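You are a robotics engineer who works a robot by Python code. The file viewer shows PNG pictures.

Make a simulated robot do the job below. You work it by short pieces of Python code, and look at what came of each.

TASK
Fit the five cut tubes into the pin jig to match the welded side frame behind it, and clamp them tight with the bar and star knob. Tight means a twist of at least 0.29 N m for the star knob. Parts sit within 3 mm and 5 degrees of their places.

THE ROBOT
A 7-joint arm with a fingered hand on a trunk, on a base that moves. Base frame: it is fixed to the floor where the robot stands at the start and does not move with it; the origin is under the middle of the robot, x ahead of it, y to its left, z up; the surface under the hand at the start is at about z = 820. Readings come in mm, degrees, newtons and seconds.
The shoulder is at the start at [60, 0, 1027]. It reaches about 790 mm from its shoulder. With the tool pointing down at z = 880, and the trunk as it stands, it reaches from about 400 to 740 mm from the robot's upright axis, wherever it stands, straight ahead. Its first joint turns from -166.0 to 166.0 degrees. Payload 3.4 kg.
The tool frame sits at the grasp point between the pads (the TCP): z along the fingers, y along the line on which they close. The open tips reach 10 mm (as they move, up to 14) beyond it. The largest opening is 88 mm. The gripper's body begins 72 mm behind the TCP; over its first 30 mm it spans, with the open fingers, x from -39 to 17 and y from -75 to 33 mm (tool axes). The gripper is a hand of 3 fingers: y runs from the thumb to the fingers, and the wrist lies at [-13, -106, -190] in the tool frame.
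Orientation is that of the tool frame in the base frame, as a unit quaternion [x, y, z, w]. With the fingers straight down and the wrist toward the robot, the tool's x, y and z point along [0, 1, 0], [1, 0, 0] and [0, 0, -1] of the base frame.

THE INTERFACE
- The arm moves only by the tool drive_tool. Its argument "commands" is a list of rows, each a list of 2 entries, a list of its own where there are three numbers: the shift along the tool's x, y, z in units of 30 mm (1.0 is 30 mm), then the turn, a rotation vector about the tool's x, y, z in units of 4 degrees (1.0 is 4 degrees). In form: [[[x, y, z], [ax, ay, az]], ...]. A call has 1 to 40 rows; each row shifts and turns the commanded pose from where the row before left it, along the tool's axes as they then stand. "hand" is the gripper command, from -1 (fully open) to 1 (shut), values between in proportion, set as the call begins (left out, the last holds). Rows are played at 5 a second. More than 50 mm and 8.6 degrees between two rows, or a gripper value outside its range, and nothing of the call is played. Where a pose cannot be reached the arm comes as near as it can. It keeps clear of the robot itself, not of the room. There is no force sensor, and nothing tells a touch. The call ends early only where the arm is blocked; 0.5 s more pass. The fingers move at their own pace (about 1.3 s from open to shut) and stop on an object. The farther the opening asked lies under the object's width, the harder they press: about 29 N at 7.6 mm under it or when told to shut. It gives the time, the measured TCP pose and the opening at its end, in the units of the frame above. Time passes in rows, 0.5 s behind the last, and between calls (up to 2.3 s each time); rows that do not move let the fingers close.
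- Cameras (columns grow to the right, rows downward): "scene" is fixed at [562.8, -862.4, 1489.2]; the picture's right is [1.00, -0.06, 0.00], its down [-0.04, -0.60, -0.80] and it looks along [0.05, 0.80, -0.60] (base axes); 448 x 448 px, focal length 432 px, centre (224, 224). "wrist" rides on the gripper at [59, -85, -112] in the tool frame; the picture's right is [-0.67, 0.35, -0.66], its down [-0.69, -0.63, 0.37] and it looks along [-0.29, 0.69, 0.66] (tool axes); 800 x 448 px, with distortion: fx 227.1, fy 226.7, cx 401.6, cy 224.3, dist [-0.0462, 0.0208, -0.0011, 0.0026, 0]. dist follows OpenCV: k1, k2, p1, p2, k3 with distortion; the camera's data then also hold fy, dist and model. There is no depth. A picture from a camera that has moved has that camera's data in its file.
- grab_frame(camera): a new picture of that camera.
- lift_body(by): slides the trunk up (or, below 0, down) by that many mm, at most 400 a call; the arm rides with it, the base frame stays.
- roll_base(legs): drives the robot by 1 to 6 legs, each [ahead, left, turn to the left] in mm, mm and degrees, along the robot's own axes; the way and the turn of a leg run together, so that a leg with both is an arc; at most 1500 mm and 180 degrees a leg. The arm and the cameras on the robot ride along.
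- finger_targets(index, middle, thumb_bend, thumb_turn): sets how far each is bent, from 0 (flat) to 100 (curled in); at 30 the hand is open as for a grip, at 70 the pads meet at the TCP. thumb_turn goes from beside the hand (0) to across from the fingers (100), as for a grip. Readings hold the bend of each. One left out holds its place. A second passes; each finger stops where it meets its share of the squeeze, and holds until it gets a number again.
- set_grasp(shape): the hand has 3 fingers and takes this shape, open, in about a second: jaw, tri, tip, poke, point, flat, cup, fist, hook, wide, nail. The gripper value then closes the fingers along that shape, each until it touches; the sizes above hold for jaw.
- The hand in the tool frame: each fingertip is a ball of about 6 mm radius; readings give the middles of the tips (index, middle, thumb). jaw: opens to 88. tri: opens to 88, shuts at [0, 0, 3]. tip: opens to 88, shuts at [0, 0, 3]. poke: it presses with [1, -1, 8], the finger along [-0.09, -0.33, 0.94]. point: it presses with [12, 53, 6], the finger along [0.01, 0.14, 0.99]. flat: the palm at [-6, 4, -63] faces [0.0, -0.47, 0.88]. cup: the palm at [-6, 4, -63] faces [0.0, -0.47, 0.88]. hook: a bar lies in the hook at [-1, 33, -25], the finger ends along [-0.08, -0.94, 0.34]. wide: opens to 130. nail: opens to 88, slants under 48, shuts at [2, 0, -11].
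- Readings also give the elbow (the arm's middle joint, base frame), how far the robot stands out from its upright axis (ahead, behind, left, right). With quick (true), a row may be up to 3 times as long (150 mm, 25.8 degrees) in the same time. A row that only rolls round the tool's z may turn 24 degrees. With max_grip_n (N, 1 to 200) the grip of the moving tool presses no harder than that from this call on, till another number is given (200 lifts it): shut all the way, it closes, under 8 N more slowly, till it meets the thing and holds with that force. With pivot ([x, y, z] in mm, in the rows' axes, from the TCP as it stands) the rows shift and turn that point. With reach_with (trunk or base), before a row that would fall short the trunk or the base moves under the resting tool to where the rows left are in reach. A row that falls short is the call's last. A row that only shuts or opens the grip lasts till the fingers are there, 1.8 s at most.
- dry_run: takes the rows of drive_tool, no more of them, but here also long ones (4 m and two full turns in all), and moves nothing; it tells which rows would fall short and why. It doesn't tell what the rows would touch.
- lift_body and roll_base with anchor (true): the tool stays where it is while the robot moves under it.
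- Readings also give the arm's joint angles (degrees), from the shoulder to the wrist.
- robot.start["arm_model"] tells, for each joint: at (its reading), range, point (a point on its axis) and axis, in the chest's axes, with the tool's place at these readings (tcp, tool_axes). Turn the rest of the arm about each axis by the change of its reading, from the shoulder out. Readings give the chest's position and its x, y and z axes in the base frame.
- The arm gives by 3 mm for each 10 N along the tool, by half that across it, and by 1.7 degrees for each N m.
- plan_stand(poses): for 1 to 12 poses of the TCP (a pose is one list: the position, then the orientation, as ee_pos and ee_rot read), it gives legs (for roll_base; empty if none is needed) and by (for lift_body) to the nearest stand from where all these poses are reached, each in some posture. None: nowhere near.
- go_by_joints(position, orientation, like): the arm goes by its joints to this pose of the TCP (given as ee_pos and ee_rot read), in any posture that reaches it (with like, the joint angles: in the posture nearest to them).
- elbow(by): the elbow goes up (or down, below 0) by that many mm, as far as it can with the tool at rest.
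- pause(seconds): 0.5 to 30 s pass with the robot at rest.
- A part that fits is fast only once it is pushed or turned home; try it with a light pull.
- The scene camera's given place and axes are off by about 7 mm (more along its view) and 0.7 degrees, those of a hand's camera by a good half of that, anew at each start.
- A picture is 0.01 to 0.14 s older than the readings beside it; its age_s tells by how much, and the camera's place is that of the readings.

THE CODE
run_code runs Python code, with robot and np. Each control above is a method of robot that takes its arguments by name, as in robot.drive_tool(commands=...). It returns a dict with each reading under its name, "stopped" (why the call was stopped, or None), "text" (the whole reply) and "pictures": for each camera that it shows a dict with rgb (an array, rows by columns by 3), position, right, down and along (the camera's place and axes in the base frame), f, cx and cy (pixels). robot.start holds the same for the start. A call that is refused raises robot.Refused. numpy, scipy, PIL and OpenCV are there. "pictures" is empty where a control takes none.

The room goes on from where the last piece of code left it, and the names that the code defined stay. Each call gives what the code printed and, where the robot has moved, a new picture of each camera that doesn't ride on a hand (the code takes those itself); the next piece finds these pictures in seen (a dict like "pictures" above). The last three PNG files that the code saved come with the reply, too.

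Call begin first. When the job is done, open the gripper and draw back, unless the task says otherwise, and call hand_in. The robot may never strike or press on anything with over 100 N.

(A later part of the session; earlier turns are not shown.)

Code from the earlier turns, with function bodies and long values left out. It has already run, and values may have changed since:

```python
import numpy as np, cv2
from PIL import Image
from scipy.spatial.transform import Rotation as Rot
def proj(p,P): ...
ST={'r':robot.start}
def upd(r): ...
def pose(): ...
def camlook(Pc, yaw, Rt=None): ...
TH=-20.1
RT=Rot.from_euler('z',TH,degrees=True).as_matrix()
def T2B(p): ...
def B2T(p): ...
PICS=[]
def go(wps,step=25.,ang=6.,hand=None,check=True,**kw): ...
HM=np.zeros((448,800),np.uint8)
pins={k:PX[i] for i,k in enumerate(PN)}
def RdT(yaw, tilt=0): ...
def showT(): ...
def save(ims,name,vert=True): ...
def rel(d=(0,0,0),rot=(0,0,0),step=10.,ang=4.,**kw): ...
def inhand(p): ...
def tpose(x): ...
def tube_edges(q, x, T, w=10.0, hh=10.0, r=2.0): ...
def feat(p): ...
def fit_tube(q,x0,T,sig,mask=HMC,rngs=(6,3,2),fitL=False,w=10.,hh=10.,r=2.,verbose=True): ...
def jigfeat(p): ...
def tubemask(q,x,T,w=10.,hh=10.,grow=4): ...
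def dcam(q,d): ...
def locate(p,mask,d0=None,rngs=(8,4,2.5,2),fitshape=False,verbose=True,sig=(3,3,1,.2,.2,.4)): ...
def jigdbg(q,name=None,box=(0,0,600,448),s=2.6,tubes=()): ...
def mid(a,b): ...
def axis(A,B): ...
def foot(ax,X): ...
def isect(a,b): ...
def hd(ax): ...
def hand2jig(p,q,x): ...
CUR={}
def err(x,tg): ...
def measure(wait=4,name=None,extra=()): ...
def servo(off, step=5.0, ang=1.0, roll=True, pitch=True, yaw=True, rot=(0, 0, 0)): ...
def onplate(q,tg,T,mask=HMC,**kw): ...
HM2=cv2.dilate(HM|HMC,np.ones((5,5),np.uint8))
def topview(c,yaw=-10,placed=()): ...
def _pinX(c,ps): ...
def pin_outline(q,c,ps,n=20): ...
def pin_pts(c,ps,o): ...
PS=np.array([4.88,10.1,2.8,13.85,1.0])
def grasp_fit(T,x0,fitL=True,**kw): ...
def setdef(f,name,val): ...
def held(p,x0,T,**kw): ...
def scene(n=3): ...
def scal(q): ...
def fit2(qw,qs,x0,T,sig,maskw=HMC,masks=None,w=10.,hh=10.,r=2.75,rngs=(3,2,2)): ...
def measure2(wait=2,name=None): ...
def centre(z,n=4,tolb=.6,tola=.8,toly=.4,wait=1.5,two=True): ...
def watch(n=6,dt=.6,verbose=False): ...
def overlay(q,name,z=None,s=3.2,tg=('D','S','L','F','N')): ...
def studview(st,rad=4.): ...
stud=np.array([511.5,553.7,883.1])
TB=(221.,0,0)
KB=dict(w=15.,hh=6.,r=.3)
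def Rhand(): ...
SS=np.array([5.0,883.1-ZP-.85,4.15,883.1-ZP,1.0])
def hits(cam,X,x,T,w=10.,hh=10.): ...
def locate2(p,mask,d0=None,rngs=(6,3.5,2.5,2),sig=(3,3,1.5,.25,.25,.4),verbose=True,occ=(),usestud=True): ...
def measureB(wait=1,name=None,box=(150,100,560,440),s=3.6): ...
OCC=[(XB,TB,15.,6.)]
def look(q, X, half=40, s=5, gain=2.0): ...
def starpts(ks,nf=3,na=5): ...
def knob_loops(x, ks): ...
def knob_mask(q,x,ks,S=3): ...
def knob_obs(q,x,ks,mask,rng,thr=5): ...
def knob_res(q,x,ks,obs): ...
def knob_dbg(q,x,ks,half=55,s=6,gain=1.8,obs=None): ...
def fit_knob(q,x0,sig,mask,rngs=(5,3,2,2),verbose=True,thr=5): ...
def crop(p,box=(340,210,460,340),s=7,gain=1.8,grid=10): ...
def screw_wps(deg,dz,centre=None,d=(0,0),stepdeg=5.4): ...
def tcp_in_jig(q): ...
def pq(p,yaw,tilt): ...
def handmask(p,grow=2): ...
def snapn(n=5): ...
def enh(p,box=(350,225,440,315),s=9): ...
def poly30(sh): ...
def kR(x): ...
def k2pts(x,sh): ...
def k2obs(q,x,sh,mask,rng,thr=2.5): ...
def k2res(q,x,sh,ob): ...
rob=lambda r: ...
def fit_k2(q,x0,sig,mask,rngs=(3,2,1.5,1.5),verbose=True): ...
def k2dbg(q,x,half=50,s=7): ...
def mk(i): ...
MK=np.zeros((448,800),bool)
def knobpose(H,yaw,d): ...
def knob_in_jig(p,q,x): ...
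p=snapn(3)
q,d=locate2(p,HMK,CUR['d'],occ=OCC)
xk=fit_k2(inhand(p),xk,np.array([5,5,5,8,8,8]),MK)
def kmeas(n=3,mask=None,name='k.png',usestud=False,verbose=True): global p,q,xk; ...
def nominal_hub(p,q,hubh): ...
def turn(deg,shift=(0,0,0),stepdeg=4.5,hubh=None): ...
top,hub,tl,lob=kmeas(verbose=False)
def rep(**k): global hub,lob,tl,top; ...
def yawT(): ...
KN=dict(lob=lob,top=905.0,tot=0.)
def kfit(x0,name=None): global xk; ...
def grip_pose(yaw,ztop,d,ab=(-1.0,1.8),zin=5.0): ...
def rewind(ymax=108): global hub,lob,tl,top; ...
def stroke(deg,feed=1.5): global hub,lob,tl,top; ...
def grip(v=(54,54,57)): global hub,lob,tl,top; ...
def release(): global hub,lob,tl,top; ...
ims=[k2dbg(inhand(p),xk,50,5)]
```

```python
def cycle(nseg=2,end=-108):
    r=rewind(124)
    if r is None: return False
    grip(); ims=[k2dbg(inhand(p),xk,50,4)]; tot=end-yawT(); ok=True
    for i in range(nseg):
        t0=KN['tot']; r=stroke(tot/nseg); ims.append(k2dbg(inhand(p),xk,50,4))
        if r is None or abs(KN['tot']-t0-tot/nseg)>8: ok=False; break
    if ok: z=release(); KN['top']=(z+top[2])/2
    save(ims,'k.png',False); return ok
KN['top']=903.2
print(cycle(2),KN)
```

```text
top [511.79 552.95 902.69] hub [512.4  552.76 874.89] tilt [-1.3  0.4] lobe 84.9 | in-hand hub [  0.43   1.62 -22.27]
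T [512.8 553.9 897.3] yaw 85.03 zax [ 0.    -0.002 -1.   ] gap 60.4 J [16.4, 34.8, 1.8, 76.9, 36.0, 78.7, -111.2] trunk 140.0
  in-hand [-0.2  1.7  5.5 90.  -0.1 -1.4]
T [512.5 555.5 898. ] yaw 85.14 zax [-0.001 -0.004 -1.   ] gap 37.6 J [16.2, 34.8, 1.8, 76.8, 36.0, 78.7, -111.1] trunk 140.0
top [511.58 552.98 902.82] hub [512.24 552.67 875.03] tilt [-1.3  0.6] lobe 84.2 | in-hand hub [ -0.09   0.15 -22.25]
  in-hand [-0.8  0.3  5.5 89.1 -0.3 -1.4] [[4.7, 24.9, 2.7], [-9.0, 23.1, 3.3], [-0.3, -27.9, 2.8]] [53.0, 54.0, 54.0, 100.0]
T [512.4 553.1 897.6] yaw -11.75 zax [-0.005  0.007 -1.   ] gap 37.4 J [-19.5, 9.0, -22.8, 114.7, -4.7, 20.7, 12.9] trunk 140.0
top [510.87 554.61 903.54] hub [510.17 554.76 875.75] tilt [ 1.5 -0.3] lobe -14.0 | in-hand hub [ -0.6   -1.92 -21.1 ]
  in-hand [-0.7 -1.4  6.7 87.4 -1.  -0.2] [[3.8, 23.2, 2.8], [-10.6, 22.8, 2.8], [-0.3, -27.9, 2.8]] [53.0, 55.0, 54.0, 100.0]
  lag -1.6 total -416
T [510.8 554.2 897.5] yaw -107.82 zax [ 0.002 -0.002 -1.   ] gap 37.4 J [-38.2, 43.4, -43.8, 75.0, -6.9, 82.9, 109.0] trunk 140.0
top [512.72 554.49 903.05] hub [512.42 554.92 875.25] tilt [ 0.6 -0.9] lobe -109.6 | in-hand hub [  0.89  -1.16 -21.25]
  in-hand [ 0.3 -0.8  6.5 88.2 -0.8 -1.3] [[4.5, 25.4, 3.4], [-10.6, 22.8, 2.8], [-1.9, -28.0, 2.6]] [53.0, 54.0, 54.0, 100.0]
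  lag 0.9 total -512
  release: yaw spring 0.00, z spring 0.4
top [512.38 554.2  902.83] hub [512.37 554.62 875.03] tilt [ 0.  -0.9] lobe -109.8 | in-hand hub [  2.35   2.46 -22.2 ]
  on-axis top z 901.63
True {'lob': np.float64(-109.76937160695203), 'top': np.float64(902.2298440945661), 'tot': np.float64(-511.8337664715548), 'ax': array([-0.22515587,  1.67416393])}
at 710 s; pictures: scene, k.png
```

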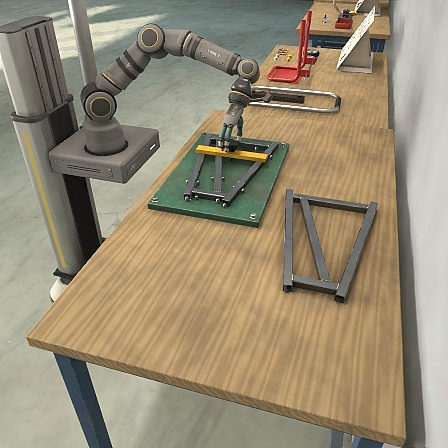

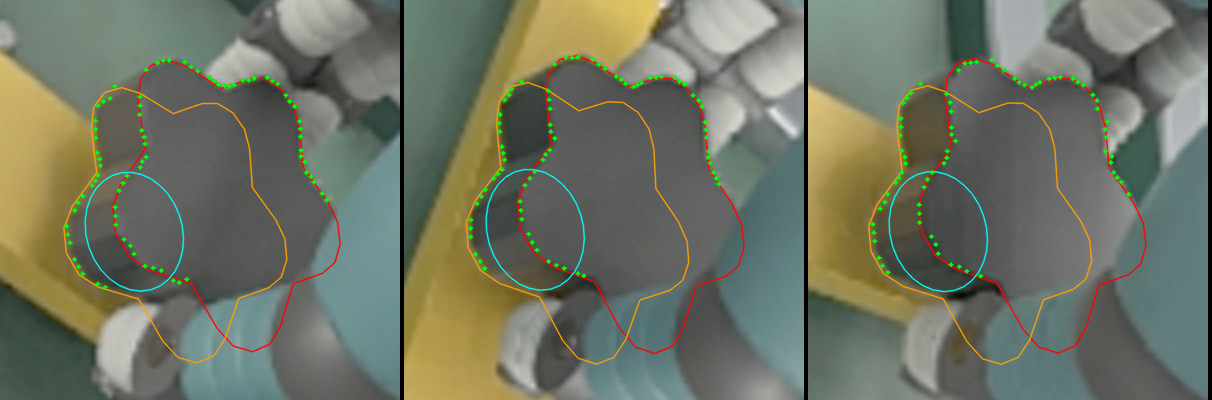

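```python
AB=np.array([-0.3,-0.2])
def rewind(ymax=108,yfix=None):
    global top,hub,tl,lob
    y0=yawT(); y1=KN['lob']+72*np.floor((ymax-KN['lob'])/72); y1=min(y1,106) if yfix is None else yfix
    n=max(1,int(np.ceil(abs(y1-y0)/7.5))); d=np.array([0,-.3,-.5])
    r=go([grip_pose(y0+(y1-y0)*k/n,KN['top'],d,ab=AB,zin=4.5) for k in range(1,n+1)],step=10,ang=8.4)
    if r is None: return None
    lo=(KN['lob']-y1+36)%72-36
    top,hub,tl,lob=kfit([*AB,4.5,90+lo,0,0]); showT()
    e=xk[:3]-[*AB,4.5]; P,R=pose()
    if np.linalg.norm(e)>1.5:
        go([(P+R@RdT(90).T@T2B(e),R)],step=3,check=False); top,hub,tl,lob=kfit(xk-np.r_[e,0,0,0]); showT()
    print('  in-hand',xk.round(1)); KN['lob']=lob
    return r
ok=cycle(2); print(ok,KN)
if ok: ok=cycle(3); print(ok,KN)
```

```text
top [511.68 552.47 903.09] hub [511.58 551.61 875.3 ] tilt [0.2 1.8] lobe 106.7 | in-hand hub [  0.87   0.12 -22.01]
T [509.9 553.  898.1] yaw 105.74 zax [ 0.001  0.003 -1.   ] gap 61.2 J [16.6, 43.2, 5.7, 63.5, 28.4, 92.4, -121.9] trunk 140.0
top [511.63 552.23 902.92] hub [511.86 551.51 875.13] tilt [-0.5  1.5] lobe 106.5 | in-hand hub [ -0.34  -1.44 -23.49]
T [512.4 555.5 898.7] yaw 105.63 zax [ 0.001  0.003 -1.   ] gap 61.2 J [16.4, 43.4, 5.8, 62.9, 28.4, 92.6, -121.4] trunk 140.0
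  in-hand [-0.3 -0.6  4.3 90.8 -1.7  0. ]
T [511.1 556.2 900.6] yaw 105.63 zax [ 0.003  0.003 -1.   ] gap 37.6 J [16.4, 43.4, 5.8, 62.8, 28.5, 92.7, -121.4] trunk 140.0
top [511.79 551.94 903.69] hub [512.26 550.97 875.91] tilt [-1.  2.] lobe 106.1 | in-hand hub [ -0.9   -1.83 -23.66]
  in-hand [-1.1 -0.7  4.1 90.5 -2.2 -0.4] [[6.0, 24.5, 4.5], [-9.2, 23.2, 3.6], [1.3, -28.1, 2.9]] [52.0, 54.0, 55.0, 99.0]
T [512.8 554.6 899.1] yaw -1.00 zax [ 0.005  0.004 -1.   ] gap 37.2 J [-9.7, 9.1, -15.7, 114.1, 15.7, 20.6, -17.5] trunk 140.0
top [510.83 554.72 903.34] hub [509.59 554.5  875.57] tilt [2.6 0.5] lobe 2.3 | in-hand hub [ 2.000e-02 -3.770e+00 -2.326e+01]
  in-hand [-0.3 -2.6  4.5 93.3 -2.5 -0.7] [[6.4, 23.3, 3.6], [-8.9, 21.1, 4.4], [0.2, -28.7, 3.5]] [54.0, 55.0, 53.0, 100.0]
  lag 3.0 total -616
T [510.8 553.1 901.2] yaw -108.18 zax [-0.002 -0.016 -1.   ] gap 37.4 J [-39.1, 44.4, -45.7, 74.2, -6.0, 83.8, 108.2] trunk 140.0
top [513.02 554.1  902.6 ] hub [512.92 554.91 874.81] tilt [ 0.2 -1.7] lobe -102.9 | in-hand hub [  1.39  -1.41 -24.2 ]
  in-hand [ 1.  -0.3  3.6 95.4 -2.3 -0.8] [[6.4, 23.3, 3.6], [-9.4, 24.6, 4.3], [0.0, -28.5, 3.8]] [53.0, 53.0, 55.0, 100.0]
  lag 1.6 total -721
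  release: yaw spring 0.11, z spring -0.1
top [512.48 552.93 901.4 ] hub [511.87 553.96 873.63] tilt [ 1.2 -2.1] lobe -103.8 | in-hand hub [  2.51  -0.06 -26.33]
  on-axis top z 900.41
True {'lob': np.float64(-103.81890332194014), 'top': np.float64(900.9075223263651), 'tot': np.float64(-720.84876000074), 'ax': array([-0.32563101, -0.63704989])}
top [512.54 565.77 876.46] hub [512.4  573.96 849.89] tilt [  0.3 -16.9] lobe 119.7 | in-hand hub [  9.93  21.78 -44.82]
T [508.1 552.7 896.1] yaw 105.86 zax [ 0.004  0.006 -1.   ] gap 60.7 J [16.7, 42.9, 5.5, 64.5, 28.5, 92.0, -122.8] trunk 140.0
top [513.45 566.64 875.01] hub [512.18 572.13 847.79] tilt [  2.6 -11.3] lobe 121.0 | in-hand hub [  0.8    7.05 -24.96]
T [512.9 566.4 874. ] yaw 105.74 zax [ 0.006  0.002 -1.   ] gap 60.6 J [15.3, 44.3, 6.0, 66.2, 28.5, 88.0, -122.6] trunk 140.0
  in-hand [  0.6   1.3   2.2 104.8  11.8  -0.3]
T [514.3 563.6 872.4] yaw 105.63 zax [ 0.004  0.006 -1.   ] gap 39.8 J [15.5, 44.6, 5.9, 65.7, 28.5, 88.4, -122.7] trunk 140.0
top [515.81 558.21 878.04] hub [515.5  555.19 850.41] tilt [0.6 6.2] lobe 109.2 | in-hand hub [ -0.23  -6.6  -22.27]
  in-hand [ 1.  -3.8  5.4 93.3 -5.8  2.5] [[5.3, 22.9, 4.8], [-9.2, 23.8, 2.8], [0.4, -31.0, 3.2]] [54.0, 54.0, 48.0, 100.0]
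T [511.4 565.5 872.6] yaw 34.73 zax [ 0.003 -0.005 -1.   ] gap 39.8 J [9.7, 17.6, -2.1, 107.9, 47.6, 37.2, -81.7] trunk 140.0
top [508.48 559.38 877.49] hub [508.46 559.36 849.69] tilt [0. 0.] lobe 43.6 | in-hand hub [  2.46  -4.08 -22.24]
  in-hand [ 2.5 -4.2  5.6 98.6  0.2  0.2] [[5.3, 22.9, 4.8], [-9.4, 23.2, 2.9], [-7.0, -29.5, 1.9]] [54.0, 54.0, 46.0, 100.0]
  lag 5.6 total -786
T [512.2 571.3 872.9] yaw -36.44 zax [-0.008 -0.009 -1.   ] gap 28.7 J [-60.4, 26.2, -60.6, 111.9, -5.3, 26.8, 47.7] trunk 140.0
top [507.74 567.97 877.46] hub [503.53 563.01 850.43] tilt [ 8.7 10.2] lobe -33.2 | in-hand hub [ 10.69  -2.35 -21.9 ]
  in-hand [  4.5  -1.9   5.2  93.3  -0.9 -12.8] [[5.2, 23.3, 3.7], [-9.3, 24.3, 3.8], [-10.2, -17.4, 1.5]] [54.0, 54.0, 62.0, 100.0]
  lag -5.5 total -863
T [514.1 561.6 874.6] yaw -107.83 zax [-0.006  0.02  -1.   ] gap 25.6 J [-47.6, 56.3, -63.7, 74.8, 13.3, 82.3, 98.7] trunk 140.0
top [510.02 564.88 877.4 ] hub [501.77 565.51 850.86] tilt [17.  -1.3] lobe -110.8 | in-hand hub [ 13.96   1.39 -22.39]
  in-hand [  6.2  -1.    4.2  86.2   5.  -16.3] [[2.8, 27.1, 4.2], [-10.2, 23.8, 3.0], [-5.7, -13.1, 2.4]] [50.0, 54.0, 64.0, 100.0]
  lag -6.4 total -941
  release: yaw spring -0.25, z spring -0.2
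top [507.43 568.4  873.02] hub [500.37 569.21 846.14] tilt [14.6 -1.7] lobe -118.7 | in-hand hub [ 14.91   4.09 -27.23]
  on-axis top z 872.86
True {'lob': np.float64(-118.73584365951513), 'top': np.float64(872.939331761592), 'tot': np.float64(-940.8805946689668), 'ax': array([0.63931969, 1.34642276])}
at 752 s; pictures: scene, k.png
```

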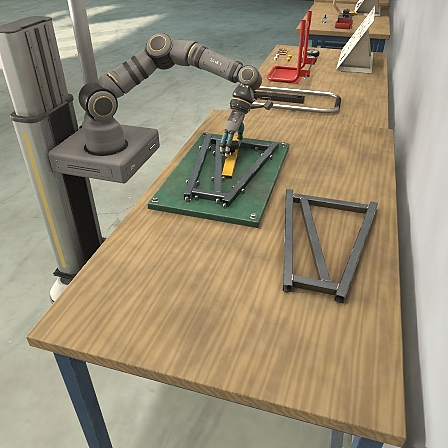

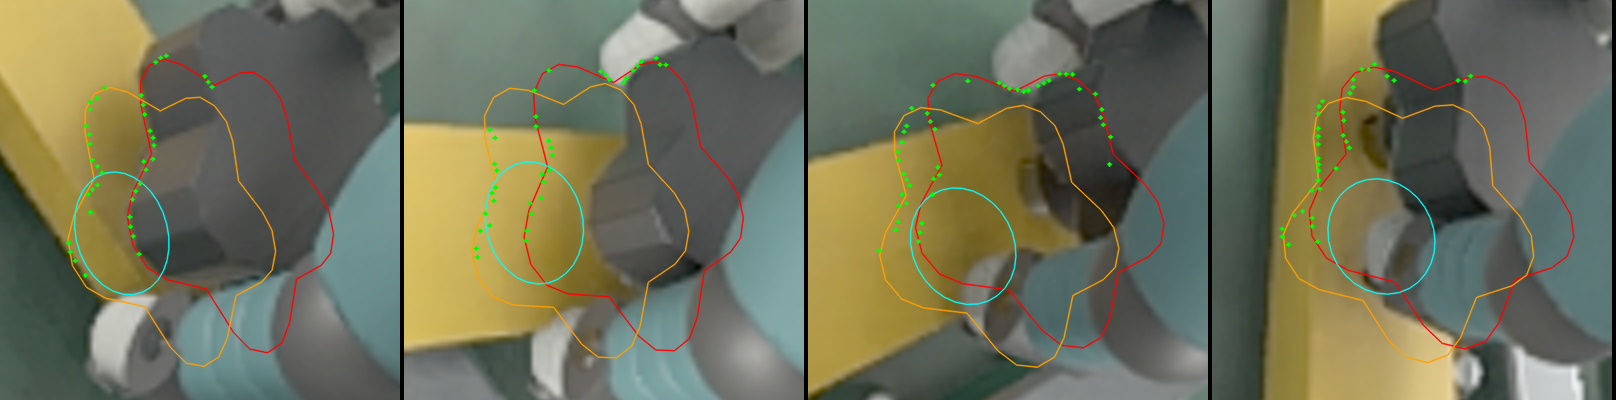

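```python
showT(); print(ST['r']['fingertips'])
p=snapn(3); Image.fromarray(p['rgb']).save('w.png')
s=scene(5); save([crop(s,(170,110,300,220),8,1.5,0)],'s.png')
```

```text
T [513.8 568.6 874.4] yaw -108.07 zax [-0.     0.006 -1.   ] gap 75.4 J [-48.3, 56.7, -63.9, 74.4, 13.2, 82.7, 99.8] trunk 140.0
[[3.8, 44.9, 3.4], [-10.3, 37.9, 3.1], [-8.6, -44.7, 0.6]]
at 752 s; pictures: w.png, s.png
```

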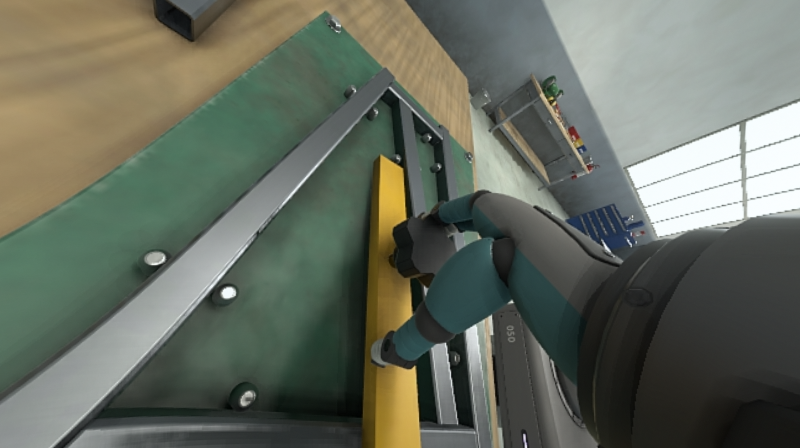

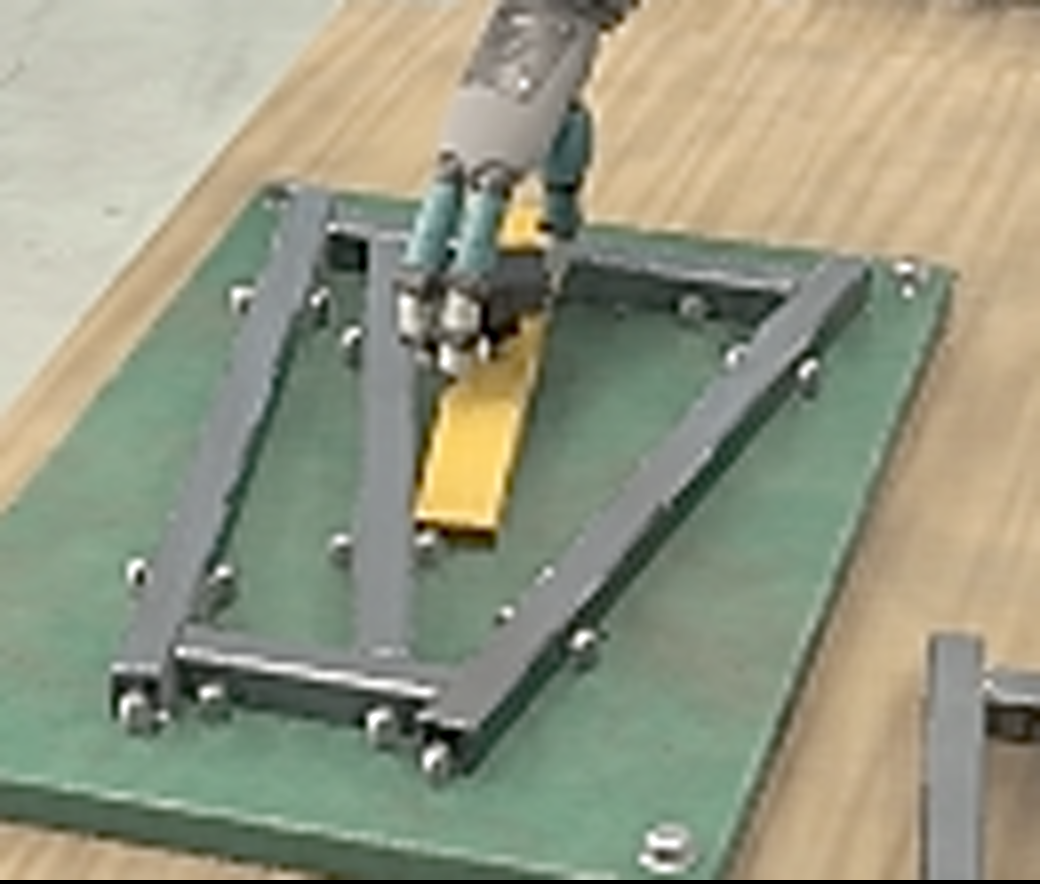

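```python
r=rel([-1,-6,4],step=3); r=rel([-2,-7,2],step=3); r=upd(robot.finger_targets(index=32,middle=32,thumb_bend=33)); showT(); print(r['fingertips'])
r=rel([0,0,50],step=8); showT()
p=snapn(3); Image.fromarray(p['rgb']).save('w.png')
s=scene(5); save([crop(s,(170,110,300,220),8,1.5,0)],'s.png')
```

```text
T [512.3 558.2 877.5] yaw -107.71 zax [-0.006  0.008 -1.   ] gap 79.8 J [-48.1, 55.7, -64.4, 76.0, 12.5, 81.6, 98.3] trunk 140.0
[[5.4, 48.0, 2.5], [-10.7, 47.9, 2.2], [-4.0, -46.6, 1.8]]
T [511.6 559.3 927.4] yaw -107.71 zax [-0.006  0.008 -1.   ] gap 79.3 J [-47.7, 52.0, -66.5, 71.5, 10.0, 87.8, 96.3] trunk 140.0
at 757 s; pictures: scene, w.png, s.png
```

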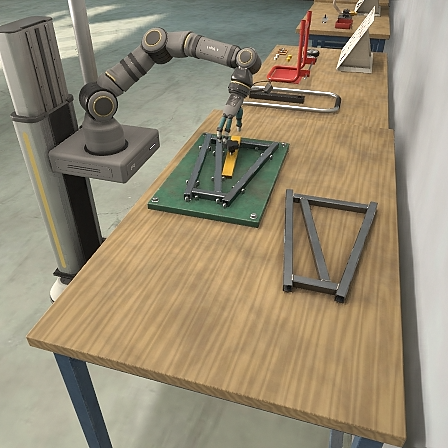

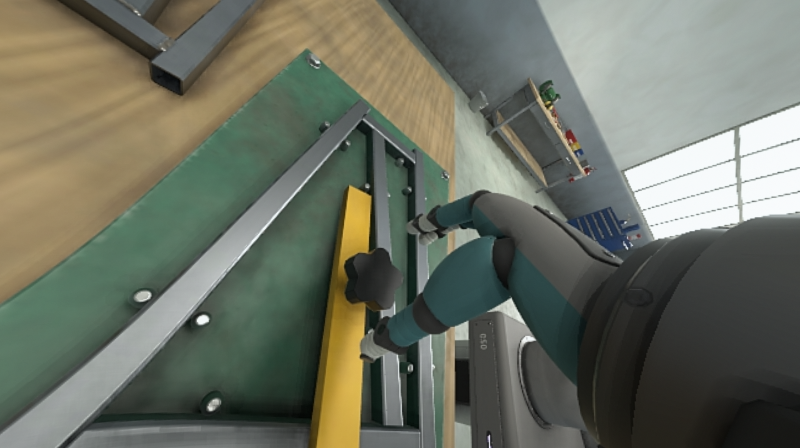

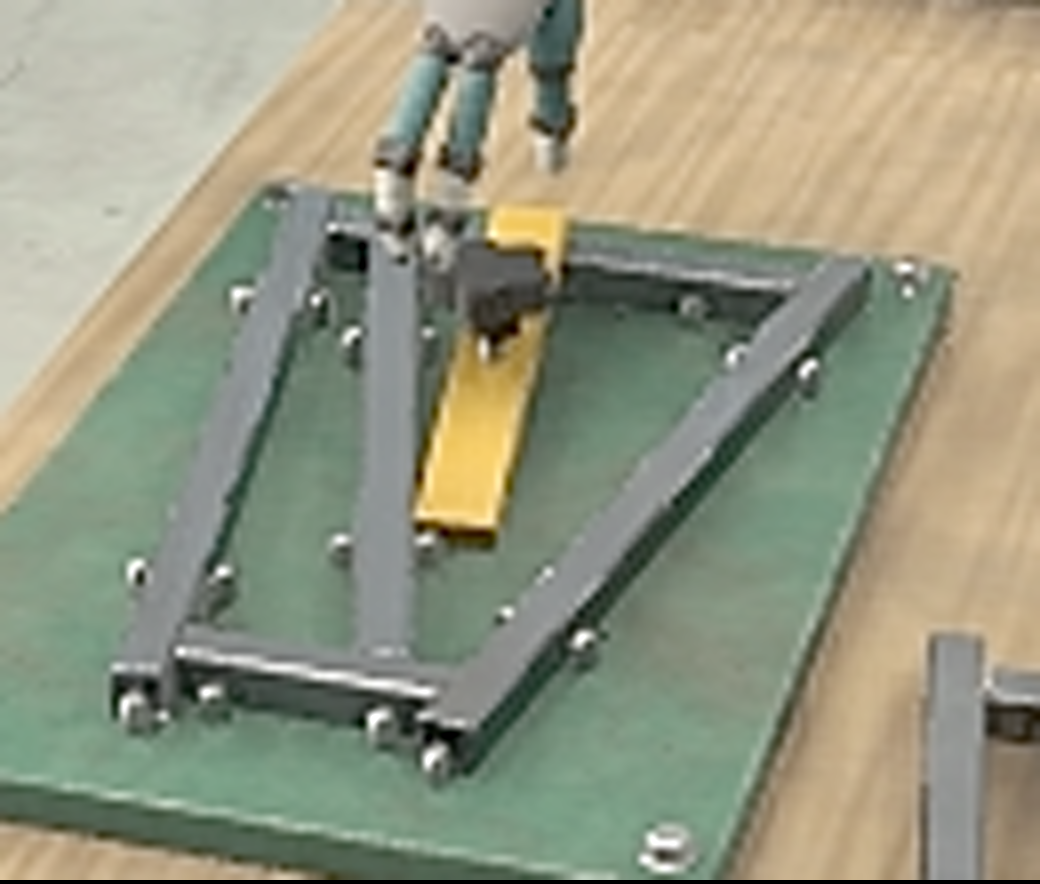

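```python
Pt,Rt=camlook(T2B([500,500,1130]),TH-60)
print(B2T(Pt))
r=go([(T2B([511,550,955]),RdT(-80)),(Pt,Rt)],ang=7); showT()
p=snapn(3); Image.fromarray(p['rgb']).save('w.png')
XB2=np.array([511.5,553.7,857,-78,0,0]); OCC2=[(XB2,TB,20.,14.),(np.array([511.5,553.7,888,0,0,0]),(50.,0,0),25.,14.)]
print(OCC)
q,d=locate2(p,HM2,CUR['d'],occ=OCC2,usestud=False)
overlay(q,'o.png')
```

```text
[477.20560539 514.9418356  980.82481063]
T [477.6 513.9 980.4] yaw -50.15 zax [-0.1    0.746 -0.659] gap 79.2 J [-20.8, 22.1, -52.7, 89.5, 37.6, 77.2, 26.7] trunk 140.0
[(array([ 5.1150e+02,  5.5370e+02,  8.6495e+02, -5.0000e-01,  0.0000e+00,
        0.0000e+00]), (221.0, 0, 0), 15.0, 6.0)]
  jig d [-1.11 -0.23 -0.55 -0.03 -0.2  -0.05] edges [(0, 26), (1, 30), (2, 30), (3, 5)] tubes [(0, 5), (1, 3), (2, 6), (3, 21), (4, 3)] [ 0.1  0.1 -0.2 -0.5  0.1] pins ['nA2', 'fA1', 'fA2', 'fB1', 'fB2', 'L2', 'D1', 'D2'] med 0.20
at 760 s; pictures: scene, w.png, o.png
```

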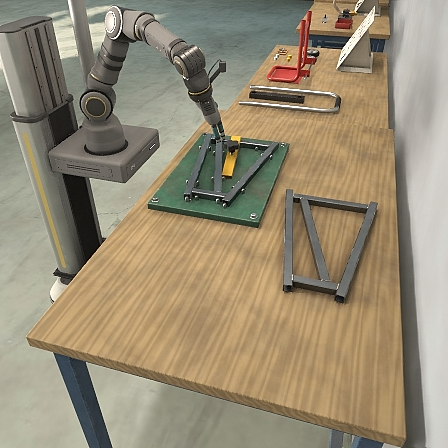

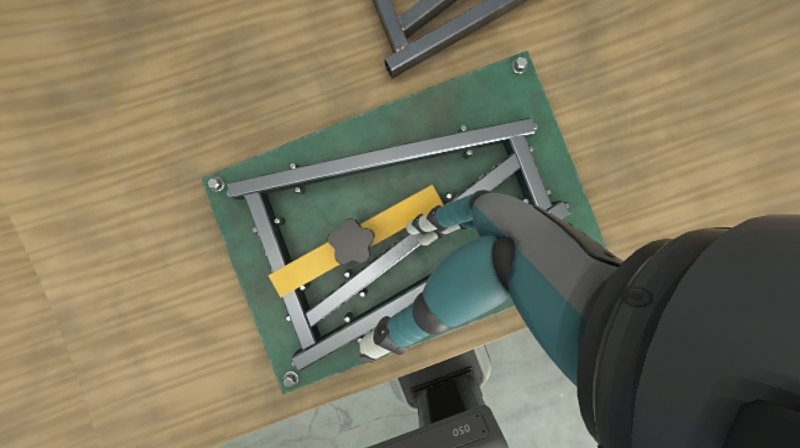

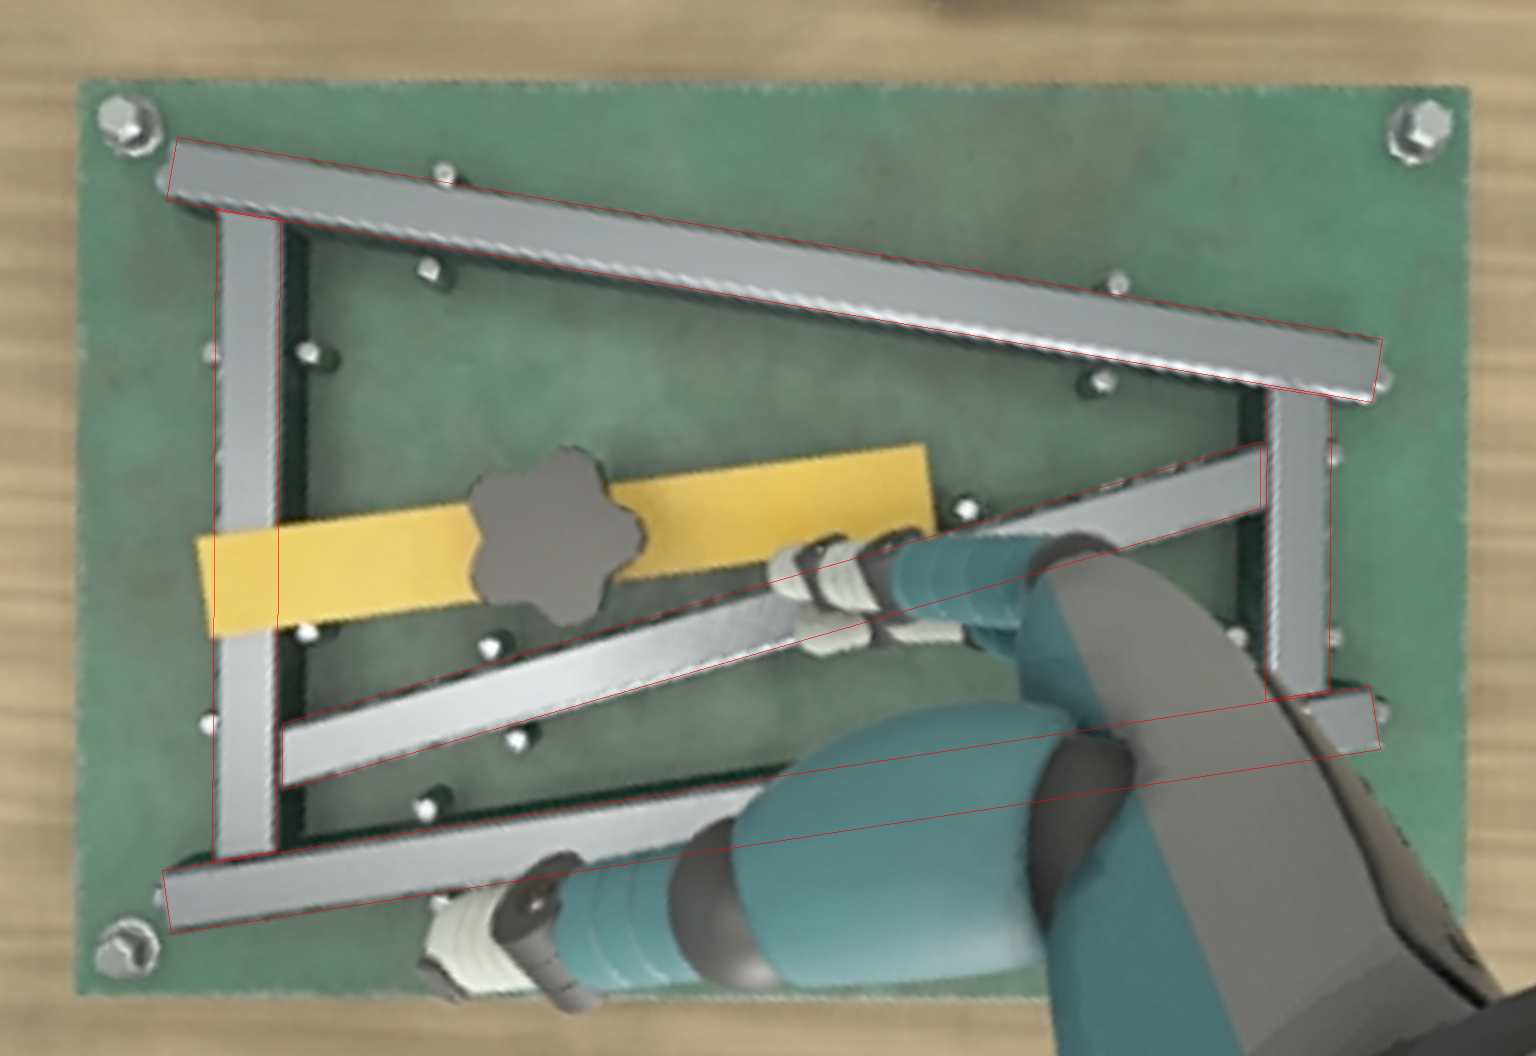

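```python
print(PS,SS); print({k:np.round(v,1).tolist() for k,v in pins.items()})
def kmask(q,z=900.):
    m=np.zeros((448,800),np.uint8); a=np.linspace(0,2*np.pi,30)
    pts=np.vstack([np.c_[stud[0]+rr*np.cos(a),stud[1]+rr*np.sin(a),np.full(30,zz)] for rr,zz in((28,z+1),(28,z-15),(12,z-36))])
    cv2.fillConvexPoly(m,cv2.convexHull(proj(q,T2B(pts)).round().astype(np.int32)),1); return m
xb=fit_tube(q,[511.5,553.7,858,-83,-4,0],TB,np.array([2,2,4,4,4,2]),mask=HM2|kmask(q),**KB)
pA=PICS[-2]; qA,dA=locate2(pA,HM,CUR['d'],occ=[(xb,TB,17.,8.),OCC2[1]],usestud=False)
xb2=fit_tube(qA,xb,TB,np.array([1,1,4,2,4,2]),mask=HM|kmask(qA),**KB)
for x_ in (xb,xb2):
    c,R=tpose(x_); print([ (c+R@[s_,0,-6]).round(1) for s_ in (-95,0,110)])
m=np.zeros((448,800),bool); m[312:,375:]=1
xj=fit_k2(qA,[511.5,553.7,900.8,-103,0,0],np.array([3,3,3,15,.3,.3]),m,rngs=(6,4,2,1.5))
im=(255*(pA['rgb']/255.)**(1/1.5)).astype(np.uint8); im=cv2.resize(im,None,fx=3,fy=3,interpolation=cv2.INTER_CUBIC)
for k,A,B in tube_edges(qA,xb2,TB,15.,6.,.3):
    uv=proj(qA,A+(B-A)*np.linspace(0,1,20)[:,None]); cv2.polylines(im,[np.round((uv+.5)*3-.5).astype(np.int32)],False,(255,0,0),1,cv2.LINE_AA)
save([im[450:,800:1400],k2dbg(qA,xj)],'k.png',False)
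```

```text
[ 4.88 10.1   2.8  13.85  1.  ] [ 5.   44.32  4.15 45.17  1.  ]
{'nA1': [395.2, 599.8], 'nA2': [425.5, 604.7], 'nB1': [428.2, 383.6], 'nB2': [458.4, 388.3], 'nS1': [397.0, 689.1], 'nS2': [456.8, 299.0], 'fA1': [598.7, 604.0], 'fA2': [629.1, 599.0], 'fB1': [562.5, 387.6], 'fB2': [592.8, 382.6], 'fS1': [628.0, 687.6], 'fS2': [562.9, 298.3], 'L1': [571.9, 673.0], 'L2': [572.2, 642.5], 'L3': [452.9, 673.7], 'L4': [482.6, 642.9], 'S1': [480.3, 344.7], 'S2': [480.4, 314.2], 'S3': [540.1, 313.8], 'D1': [477.4, 584.2], 'D2': [447.8, 575.6], 'D3': [521.4, 431.4], 'D4': [492.0, 422.7]}
tube [511.94, 553.42, 858.69, -82.22, -4.67, 0.04, 221.0] n [17, 29, 7, 3] med 0.11
  jig d [ 1.   -1.04 -0.54  0.03 -0.22 -0.17] edges [(0, 25), (1, 23), (3, 9)] tubes [(0, 9), (3, 20), (4, 9)] [-0.2  0.  -0.  -0.7  0. ] pins ['nA2', 'nB2', 'fA1', 'fA2', 'fB1', 'fB2', 'L2', 'S1', 'D3'] med 0.38
tube [512.9, 553.15, 856.38, -82.27, -5.43, -0.18, 221.0] n [20, 39, 0, 0, 7, 7] med 0.18
[array([499.1, 647.7, 860.4]), array([511.9, 553.9, 852.7]), array([526.7, 445.3, 843.7])]
[array([500.1, 647.4, 859.4]), array([512.8, 553.7, 850.4]), array([527.5, 445.2, 840. ])]
k2 [512.07, 553.61, 900.59, -88.94, 0.0, -0.17] [77, 42] med 0.22 sd [0.16 0.12 0.28 0.23 0.24 0.23]
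at 760 s; pictures: k.png
```

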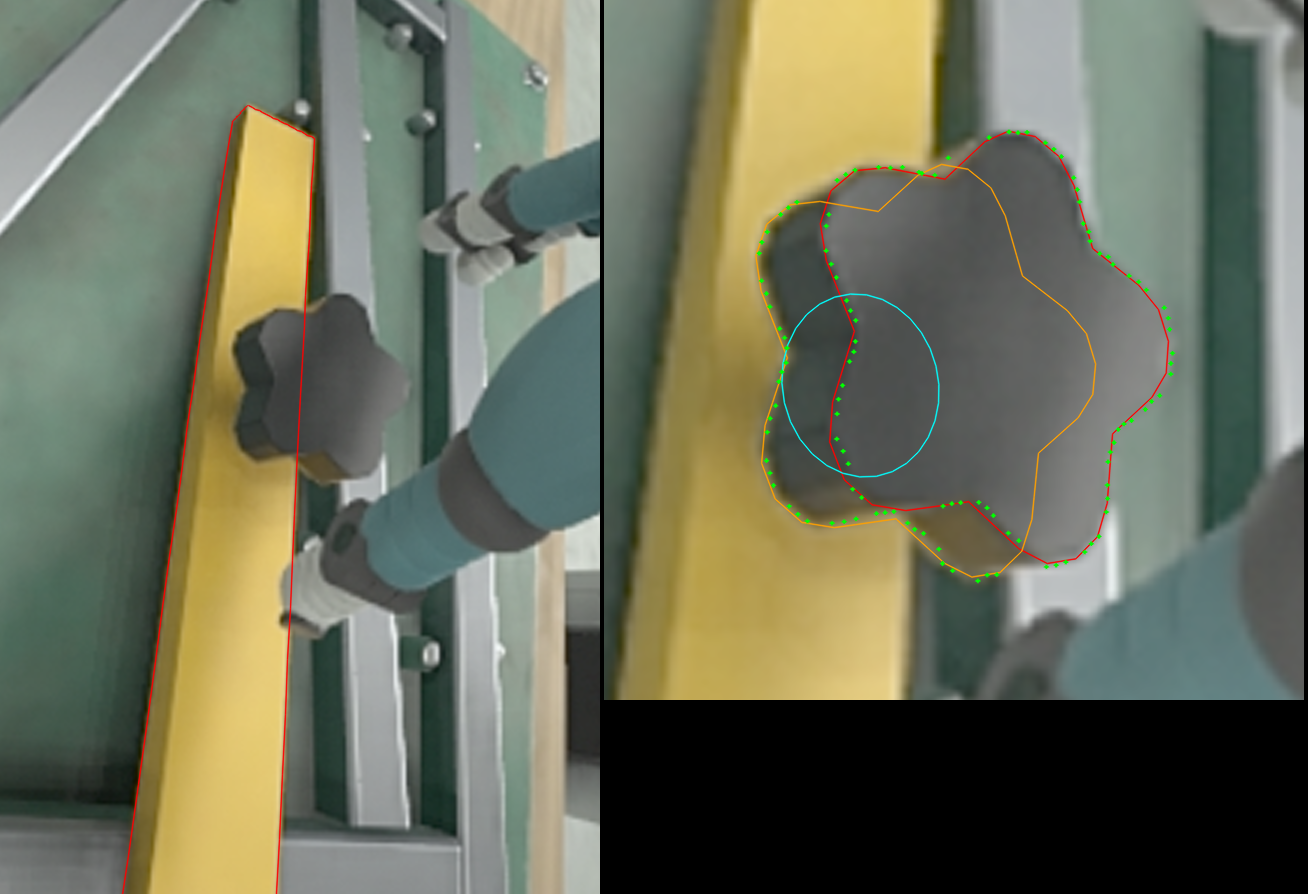

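```python
def push_pose(psi,lat,z,s=-68.,d=np.array([0.,0.,-0.8]),tl=8):
    a=np.radians(psi); e=np.array([np.cos(a),np.sin(a),0]); n=np.array([-np.sin(a),np.cos(a),0])
    R=RdT(psi+90)@Rot.from_euler('x',tl,degrees=True).as_matrix()
    return T2B(np.r_[stud[:2],z]+s*e+lat*n-d)-R@np.array([-2.6,48,2.4]),R
r=go([(T2B([490,590,960]),RdT(-10)),push_pose(-82.2,27,915)],ang=7); showT()
r=go([push_pose(-82.2,27,878)],step=10); showT()
p=snapn(2); Image.fromarray(p['rgb']).save('w.png')
XB2=np.array([511.8,553.6,856.3,-82.2,-5.5,0]); KOC=(np.array([511.5,553.7,888,0,0,0]),(50.,0,0),25.,14.)
q,d=locate2(p,HM,CUR['d'],occ=[(XB2,TB,17.,8.),KOC],usestud=False)
def tips_jig(p,q):
    return np.array([nominal_hub(p,q,np.array([-t[0],t[1],-t[2]])) for t in ST['r']['fingertips']])
def barcoords(X,x):
    c,R=tpose(x); return (np.array(X)-c)@R
print(tips_jig(p,q).round(1)); print(barcoords(tips_jig(p,q),XB2).round(1))
```

```text
T [483.8 620.3 924.8] yaw 7.49 zax [-0.138 -0.019 -0.99 ] gap 79.2 J [-45.6, 7.2, -44.1, 110.8, 13.0, 35.6, -13.9] trunk 140.0
T [481.2 622.6 887.6] yaw 7.81 zax [-0.138 -0.02  -0.99 ] gap 79.2 J [-46.1, 11.0, -45.2, 114.6, 21.1, 30.0, -21.0] trunk 140.0
  jig d [ 0.5  -1.81  0.71  0.08  0.23 -0.07] edges [(0, 3), (2, 30), (3, 5)] tubes [(0, 5), (2, 5), (3, 6), (4, 8), (4, 9)] [-0.3 -0.  -0.   0.1  0.3] pins ['nA1', 'nA2', 'nS1', 'fB1', 'fS1', 'L1', 'L2', 'L3', 'L4', 'D4'] med 0.26
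[[525.7 632.  878.6]
 [529.1 616.5 879. ]
 [435.6 610.5 892.9]]
[[-77.6  24.4  14.9]
 [-61.9  25.6  16.8]
 [-69.9 -67.8  30.1]]
at 764 s; pictures: scene, w.png
```

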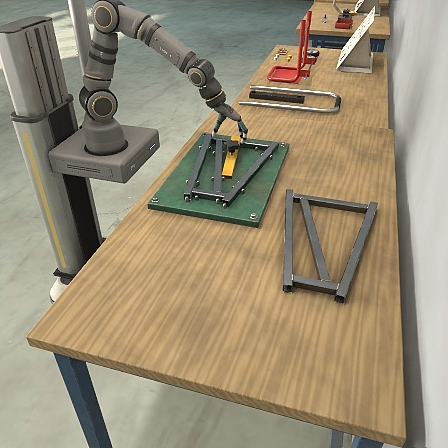

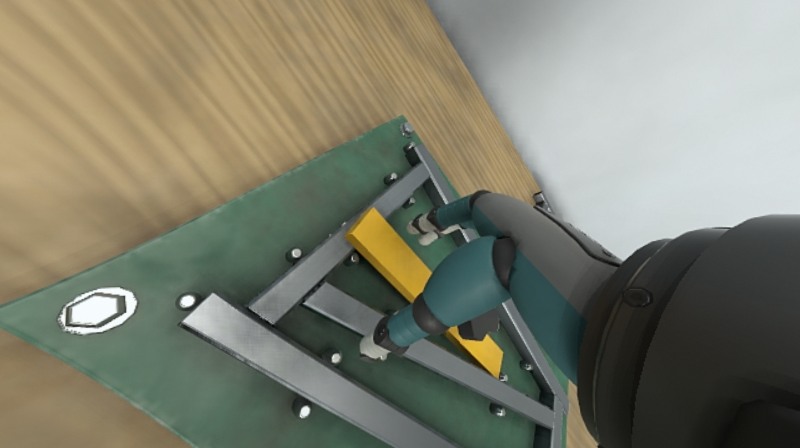

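```python
dd=np.array([0.3,-1.,0.])
r=go([push_pose(-82.2,26,863.3,d=dd)],step=4,check=False); showT()
r=go([push_pose(-82.2,20.5,863.3,d=dd)]+[push_pose(a,20.5,863.3,d=dd) for a in (-79,-76,-72)],step=1.5,ang=1.5,check=False); showT()
p=snapn(2); Image.fromarray(p['rgb']).save('w.png')
XB2[3]=-73.5
q,d=locate2(p,HM,CUR['d'],occ=[(XB2,TB,20.,8.),KOC],usestud=False)
def fitbar(q,x0,mask,sig=(.7,.7,1.5,5,1.5,1)):
    return fit_tube(q,x0,TB,np.array(sig),mask=mask|kmask(q),**KB)
def bardbg(p,q,x,box=(300,170,560,420),s=4):
    im=(255*(p['rgb']/255.)**(1/1.5)).astype(np.uint8); im=cv2.resize(im,None,fx=s,fy=s,interpolation=cv2.INTER_CUBIC)
    for k,A,B in tube_edges(q,x,TB,15.,6.,.3):
        uv=proj(q,A+(B-A)*np.linspace(0,1,20)[:,None]); cv2.polylines(im,[np.round((uv+.5)*s-.5).astype(np.int32)],False,(255,0,0),1,cv2.LINE_AA)
    return im[box[1]*s:box[3]*s,box[0]*s:box[2]*s]
xb=fitbar(q,XB2,HM); print(barcoords(tips_jig(p,q),xb).round(1)); save([bardbg(p,q,xb)],'k.png')
```

```text
T [480.6 621.  873. ] yaw 7.81 zax [-0.138 -0.02  -0.99 ] gap 79.2 J [-44.0, 12.6, -43.3, 116.0, 24.4, 27.6, -24.2] trunk 140.0
T [464.9 613.7 871.8] yaw 17.93 zax [-0.133 -0.037 -0.99 ] gap 84.4 J [-37.4, 9.2, -39.1, 118.9, 31.6, 29.6, -43.0] trunk 140.0
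  jig d [-1.09 -1.46 -0.25  0.02  0.04 -0.09] edges [(2, 30), (3, 8)] tubes [(0, 6), (2, 3), (2, 7), (3, 5), (4, 7)] [-0.1 -0.  -0.2  0.  -0.6] pins ['nA1', 'nA2', 'nS1', 'fB1', 'fS1', 'L1', 'L2', 'L3', 'D3', 'D4'] med 0.25
tube [511.3, 554.26, 855.48, -74.42, -5.18, -0.05, 221.0] n [26, 5, 7, 7, 7, 7] med 0.52
[[-75.   21.    0.9]
 [-63.1  18.4  -0.5]
 [-64.4 -76.6  14.9]]
at 769 s; pictures: scene, w.png, k.png
```

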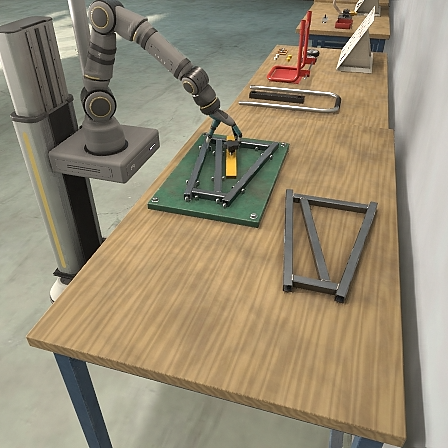

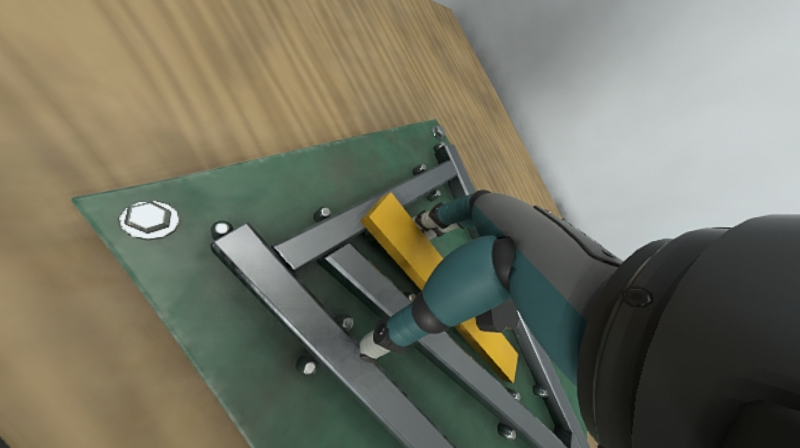

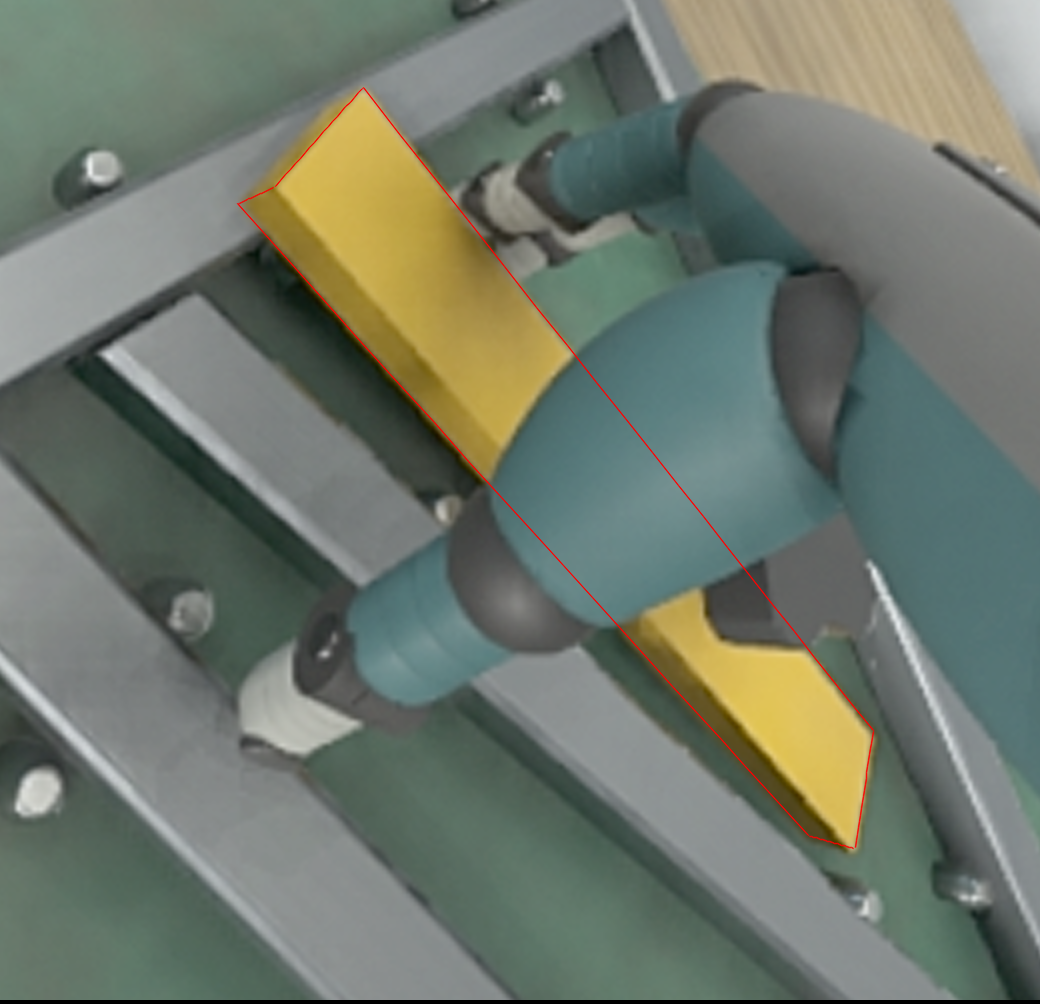

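```python
r=go([push_pose(a,20.5,863.3,d=dd) for a in (-69.5,-67,-64.3)],step=1.5,ang=1.5,check=False); showT()
r=go([push_pose(-64.3,29,864,d=dd),push_pose(-64.3,29,885,d=dd)],step=6,check=False); showT()
p=snapn(2); Image.fromarray(p['rgb']).save('w.png')
XB2[3]=-66.7
q,d=locate2(p,HM,CUR['d'],occ=[(XB2,TB,20.,8.),KOC],usestud=False)
xb=fitbar(q,XB2,HM); save([bardbg(p,q,xb)],'k.png')
```

```text
T [457.5 604.8 874.6] yaw 25.92 zax [-0.12  -0.068 -0.99 ] gap 82.1 J [-33.4, 8.3, -37.4, 119.3, 35.8, 32.8, -56.3] trunk 140.0
T [462.9 613.6 892.3] yaw 25.54 zax [-0.123 -0.06  -0.991] gap 82.6 J [-34.7, 7.5, -37.8, 116.2, 31.8, 35.7, -50.6] trunk 140.0
  jig d [ 0.5  -1.9  -1.13 -0.05  0.18 -0.15] edges [(1, 9), (2, 30), (3, 10)] tubes [(0, 8), (2, 8), (3, 9), (4, 7)] [ 0.1  0.  -0.5  0.1 -0.5] pins ['nA1', 'nA2', 'nS1', 'fB1', 'fS1', 'L1', 'L3', 'D3'] med 0.27
tube [511.13, 554.32, 855.06, -65.03, -4.8, -0.28, 221.0] n [26, 15, 7, 7, 7, 7] med 0.29
at 773 s; pictures: scene, w.png, k.png
```

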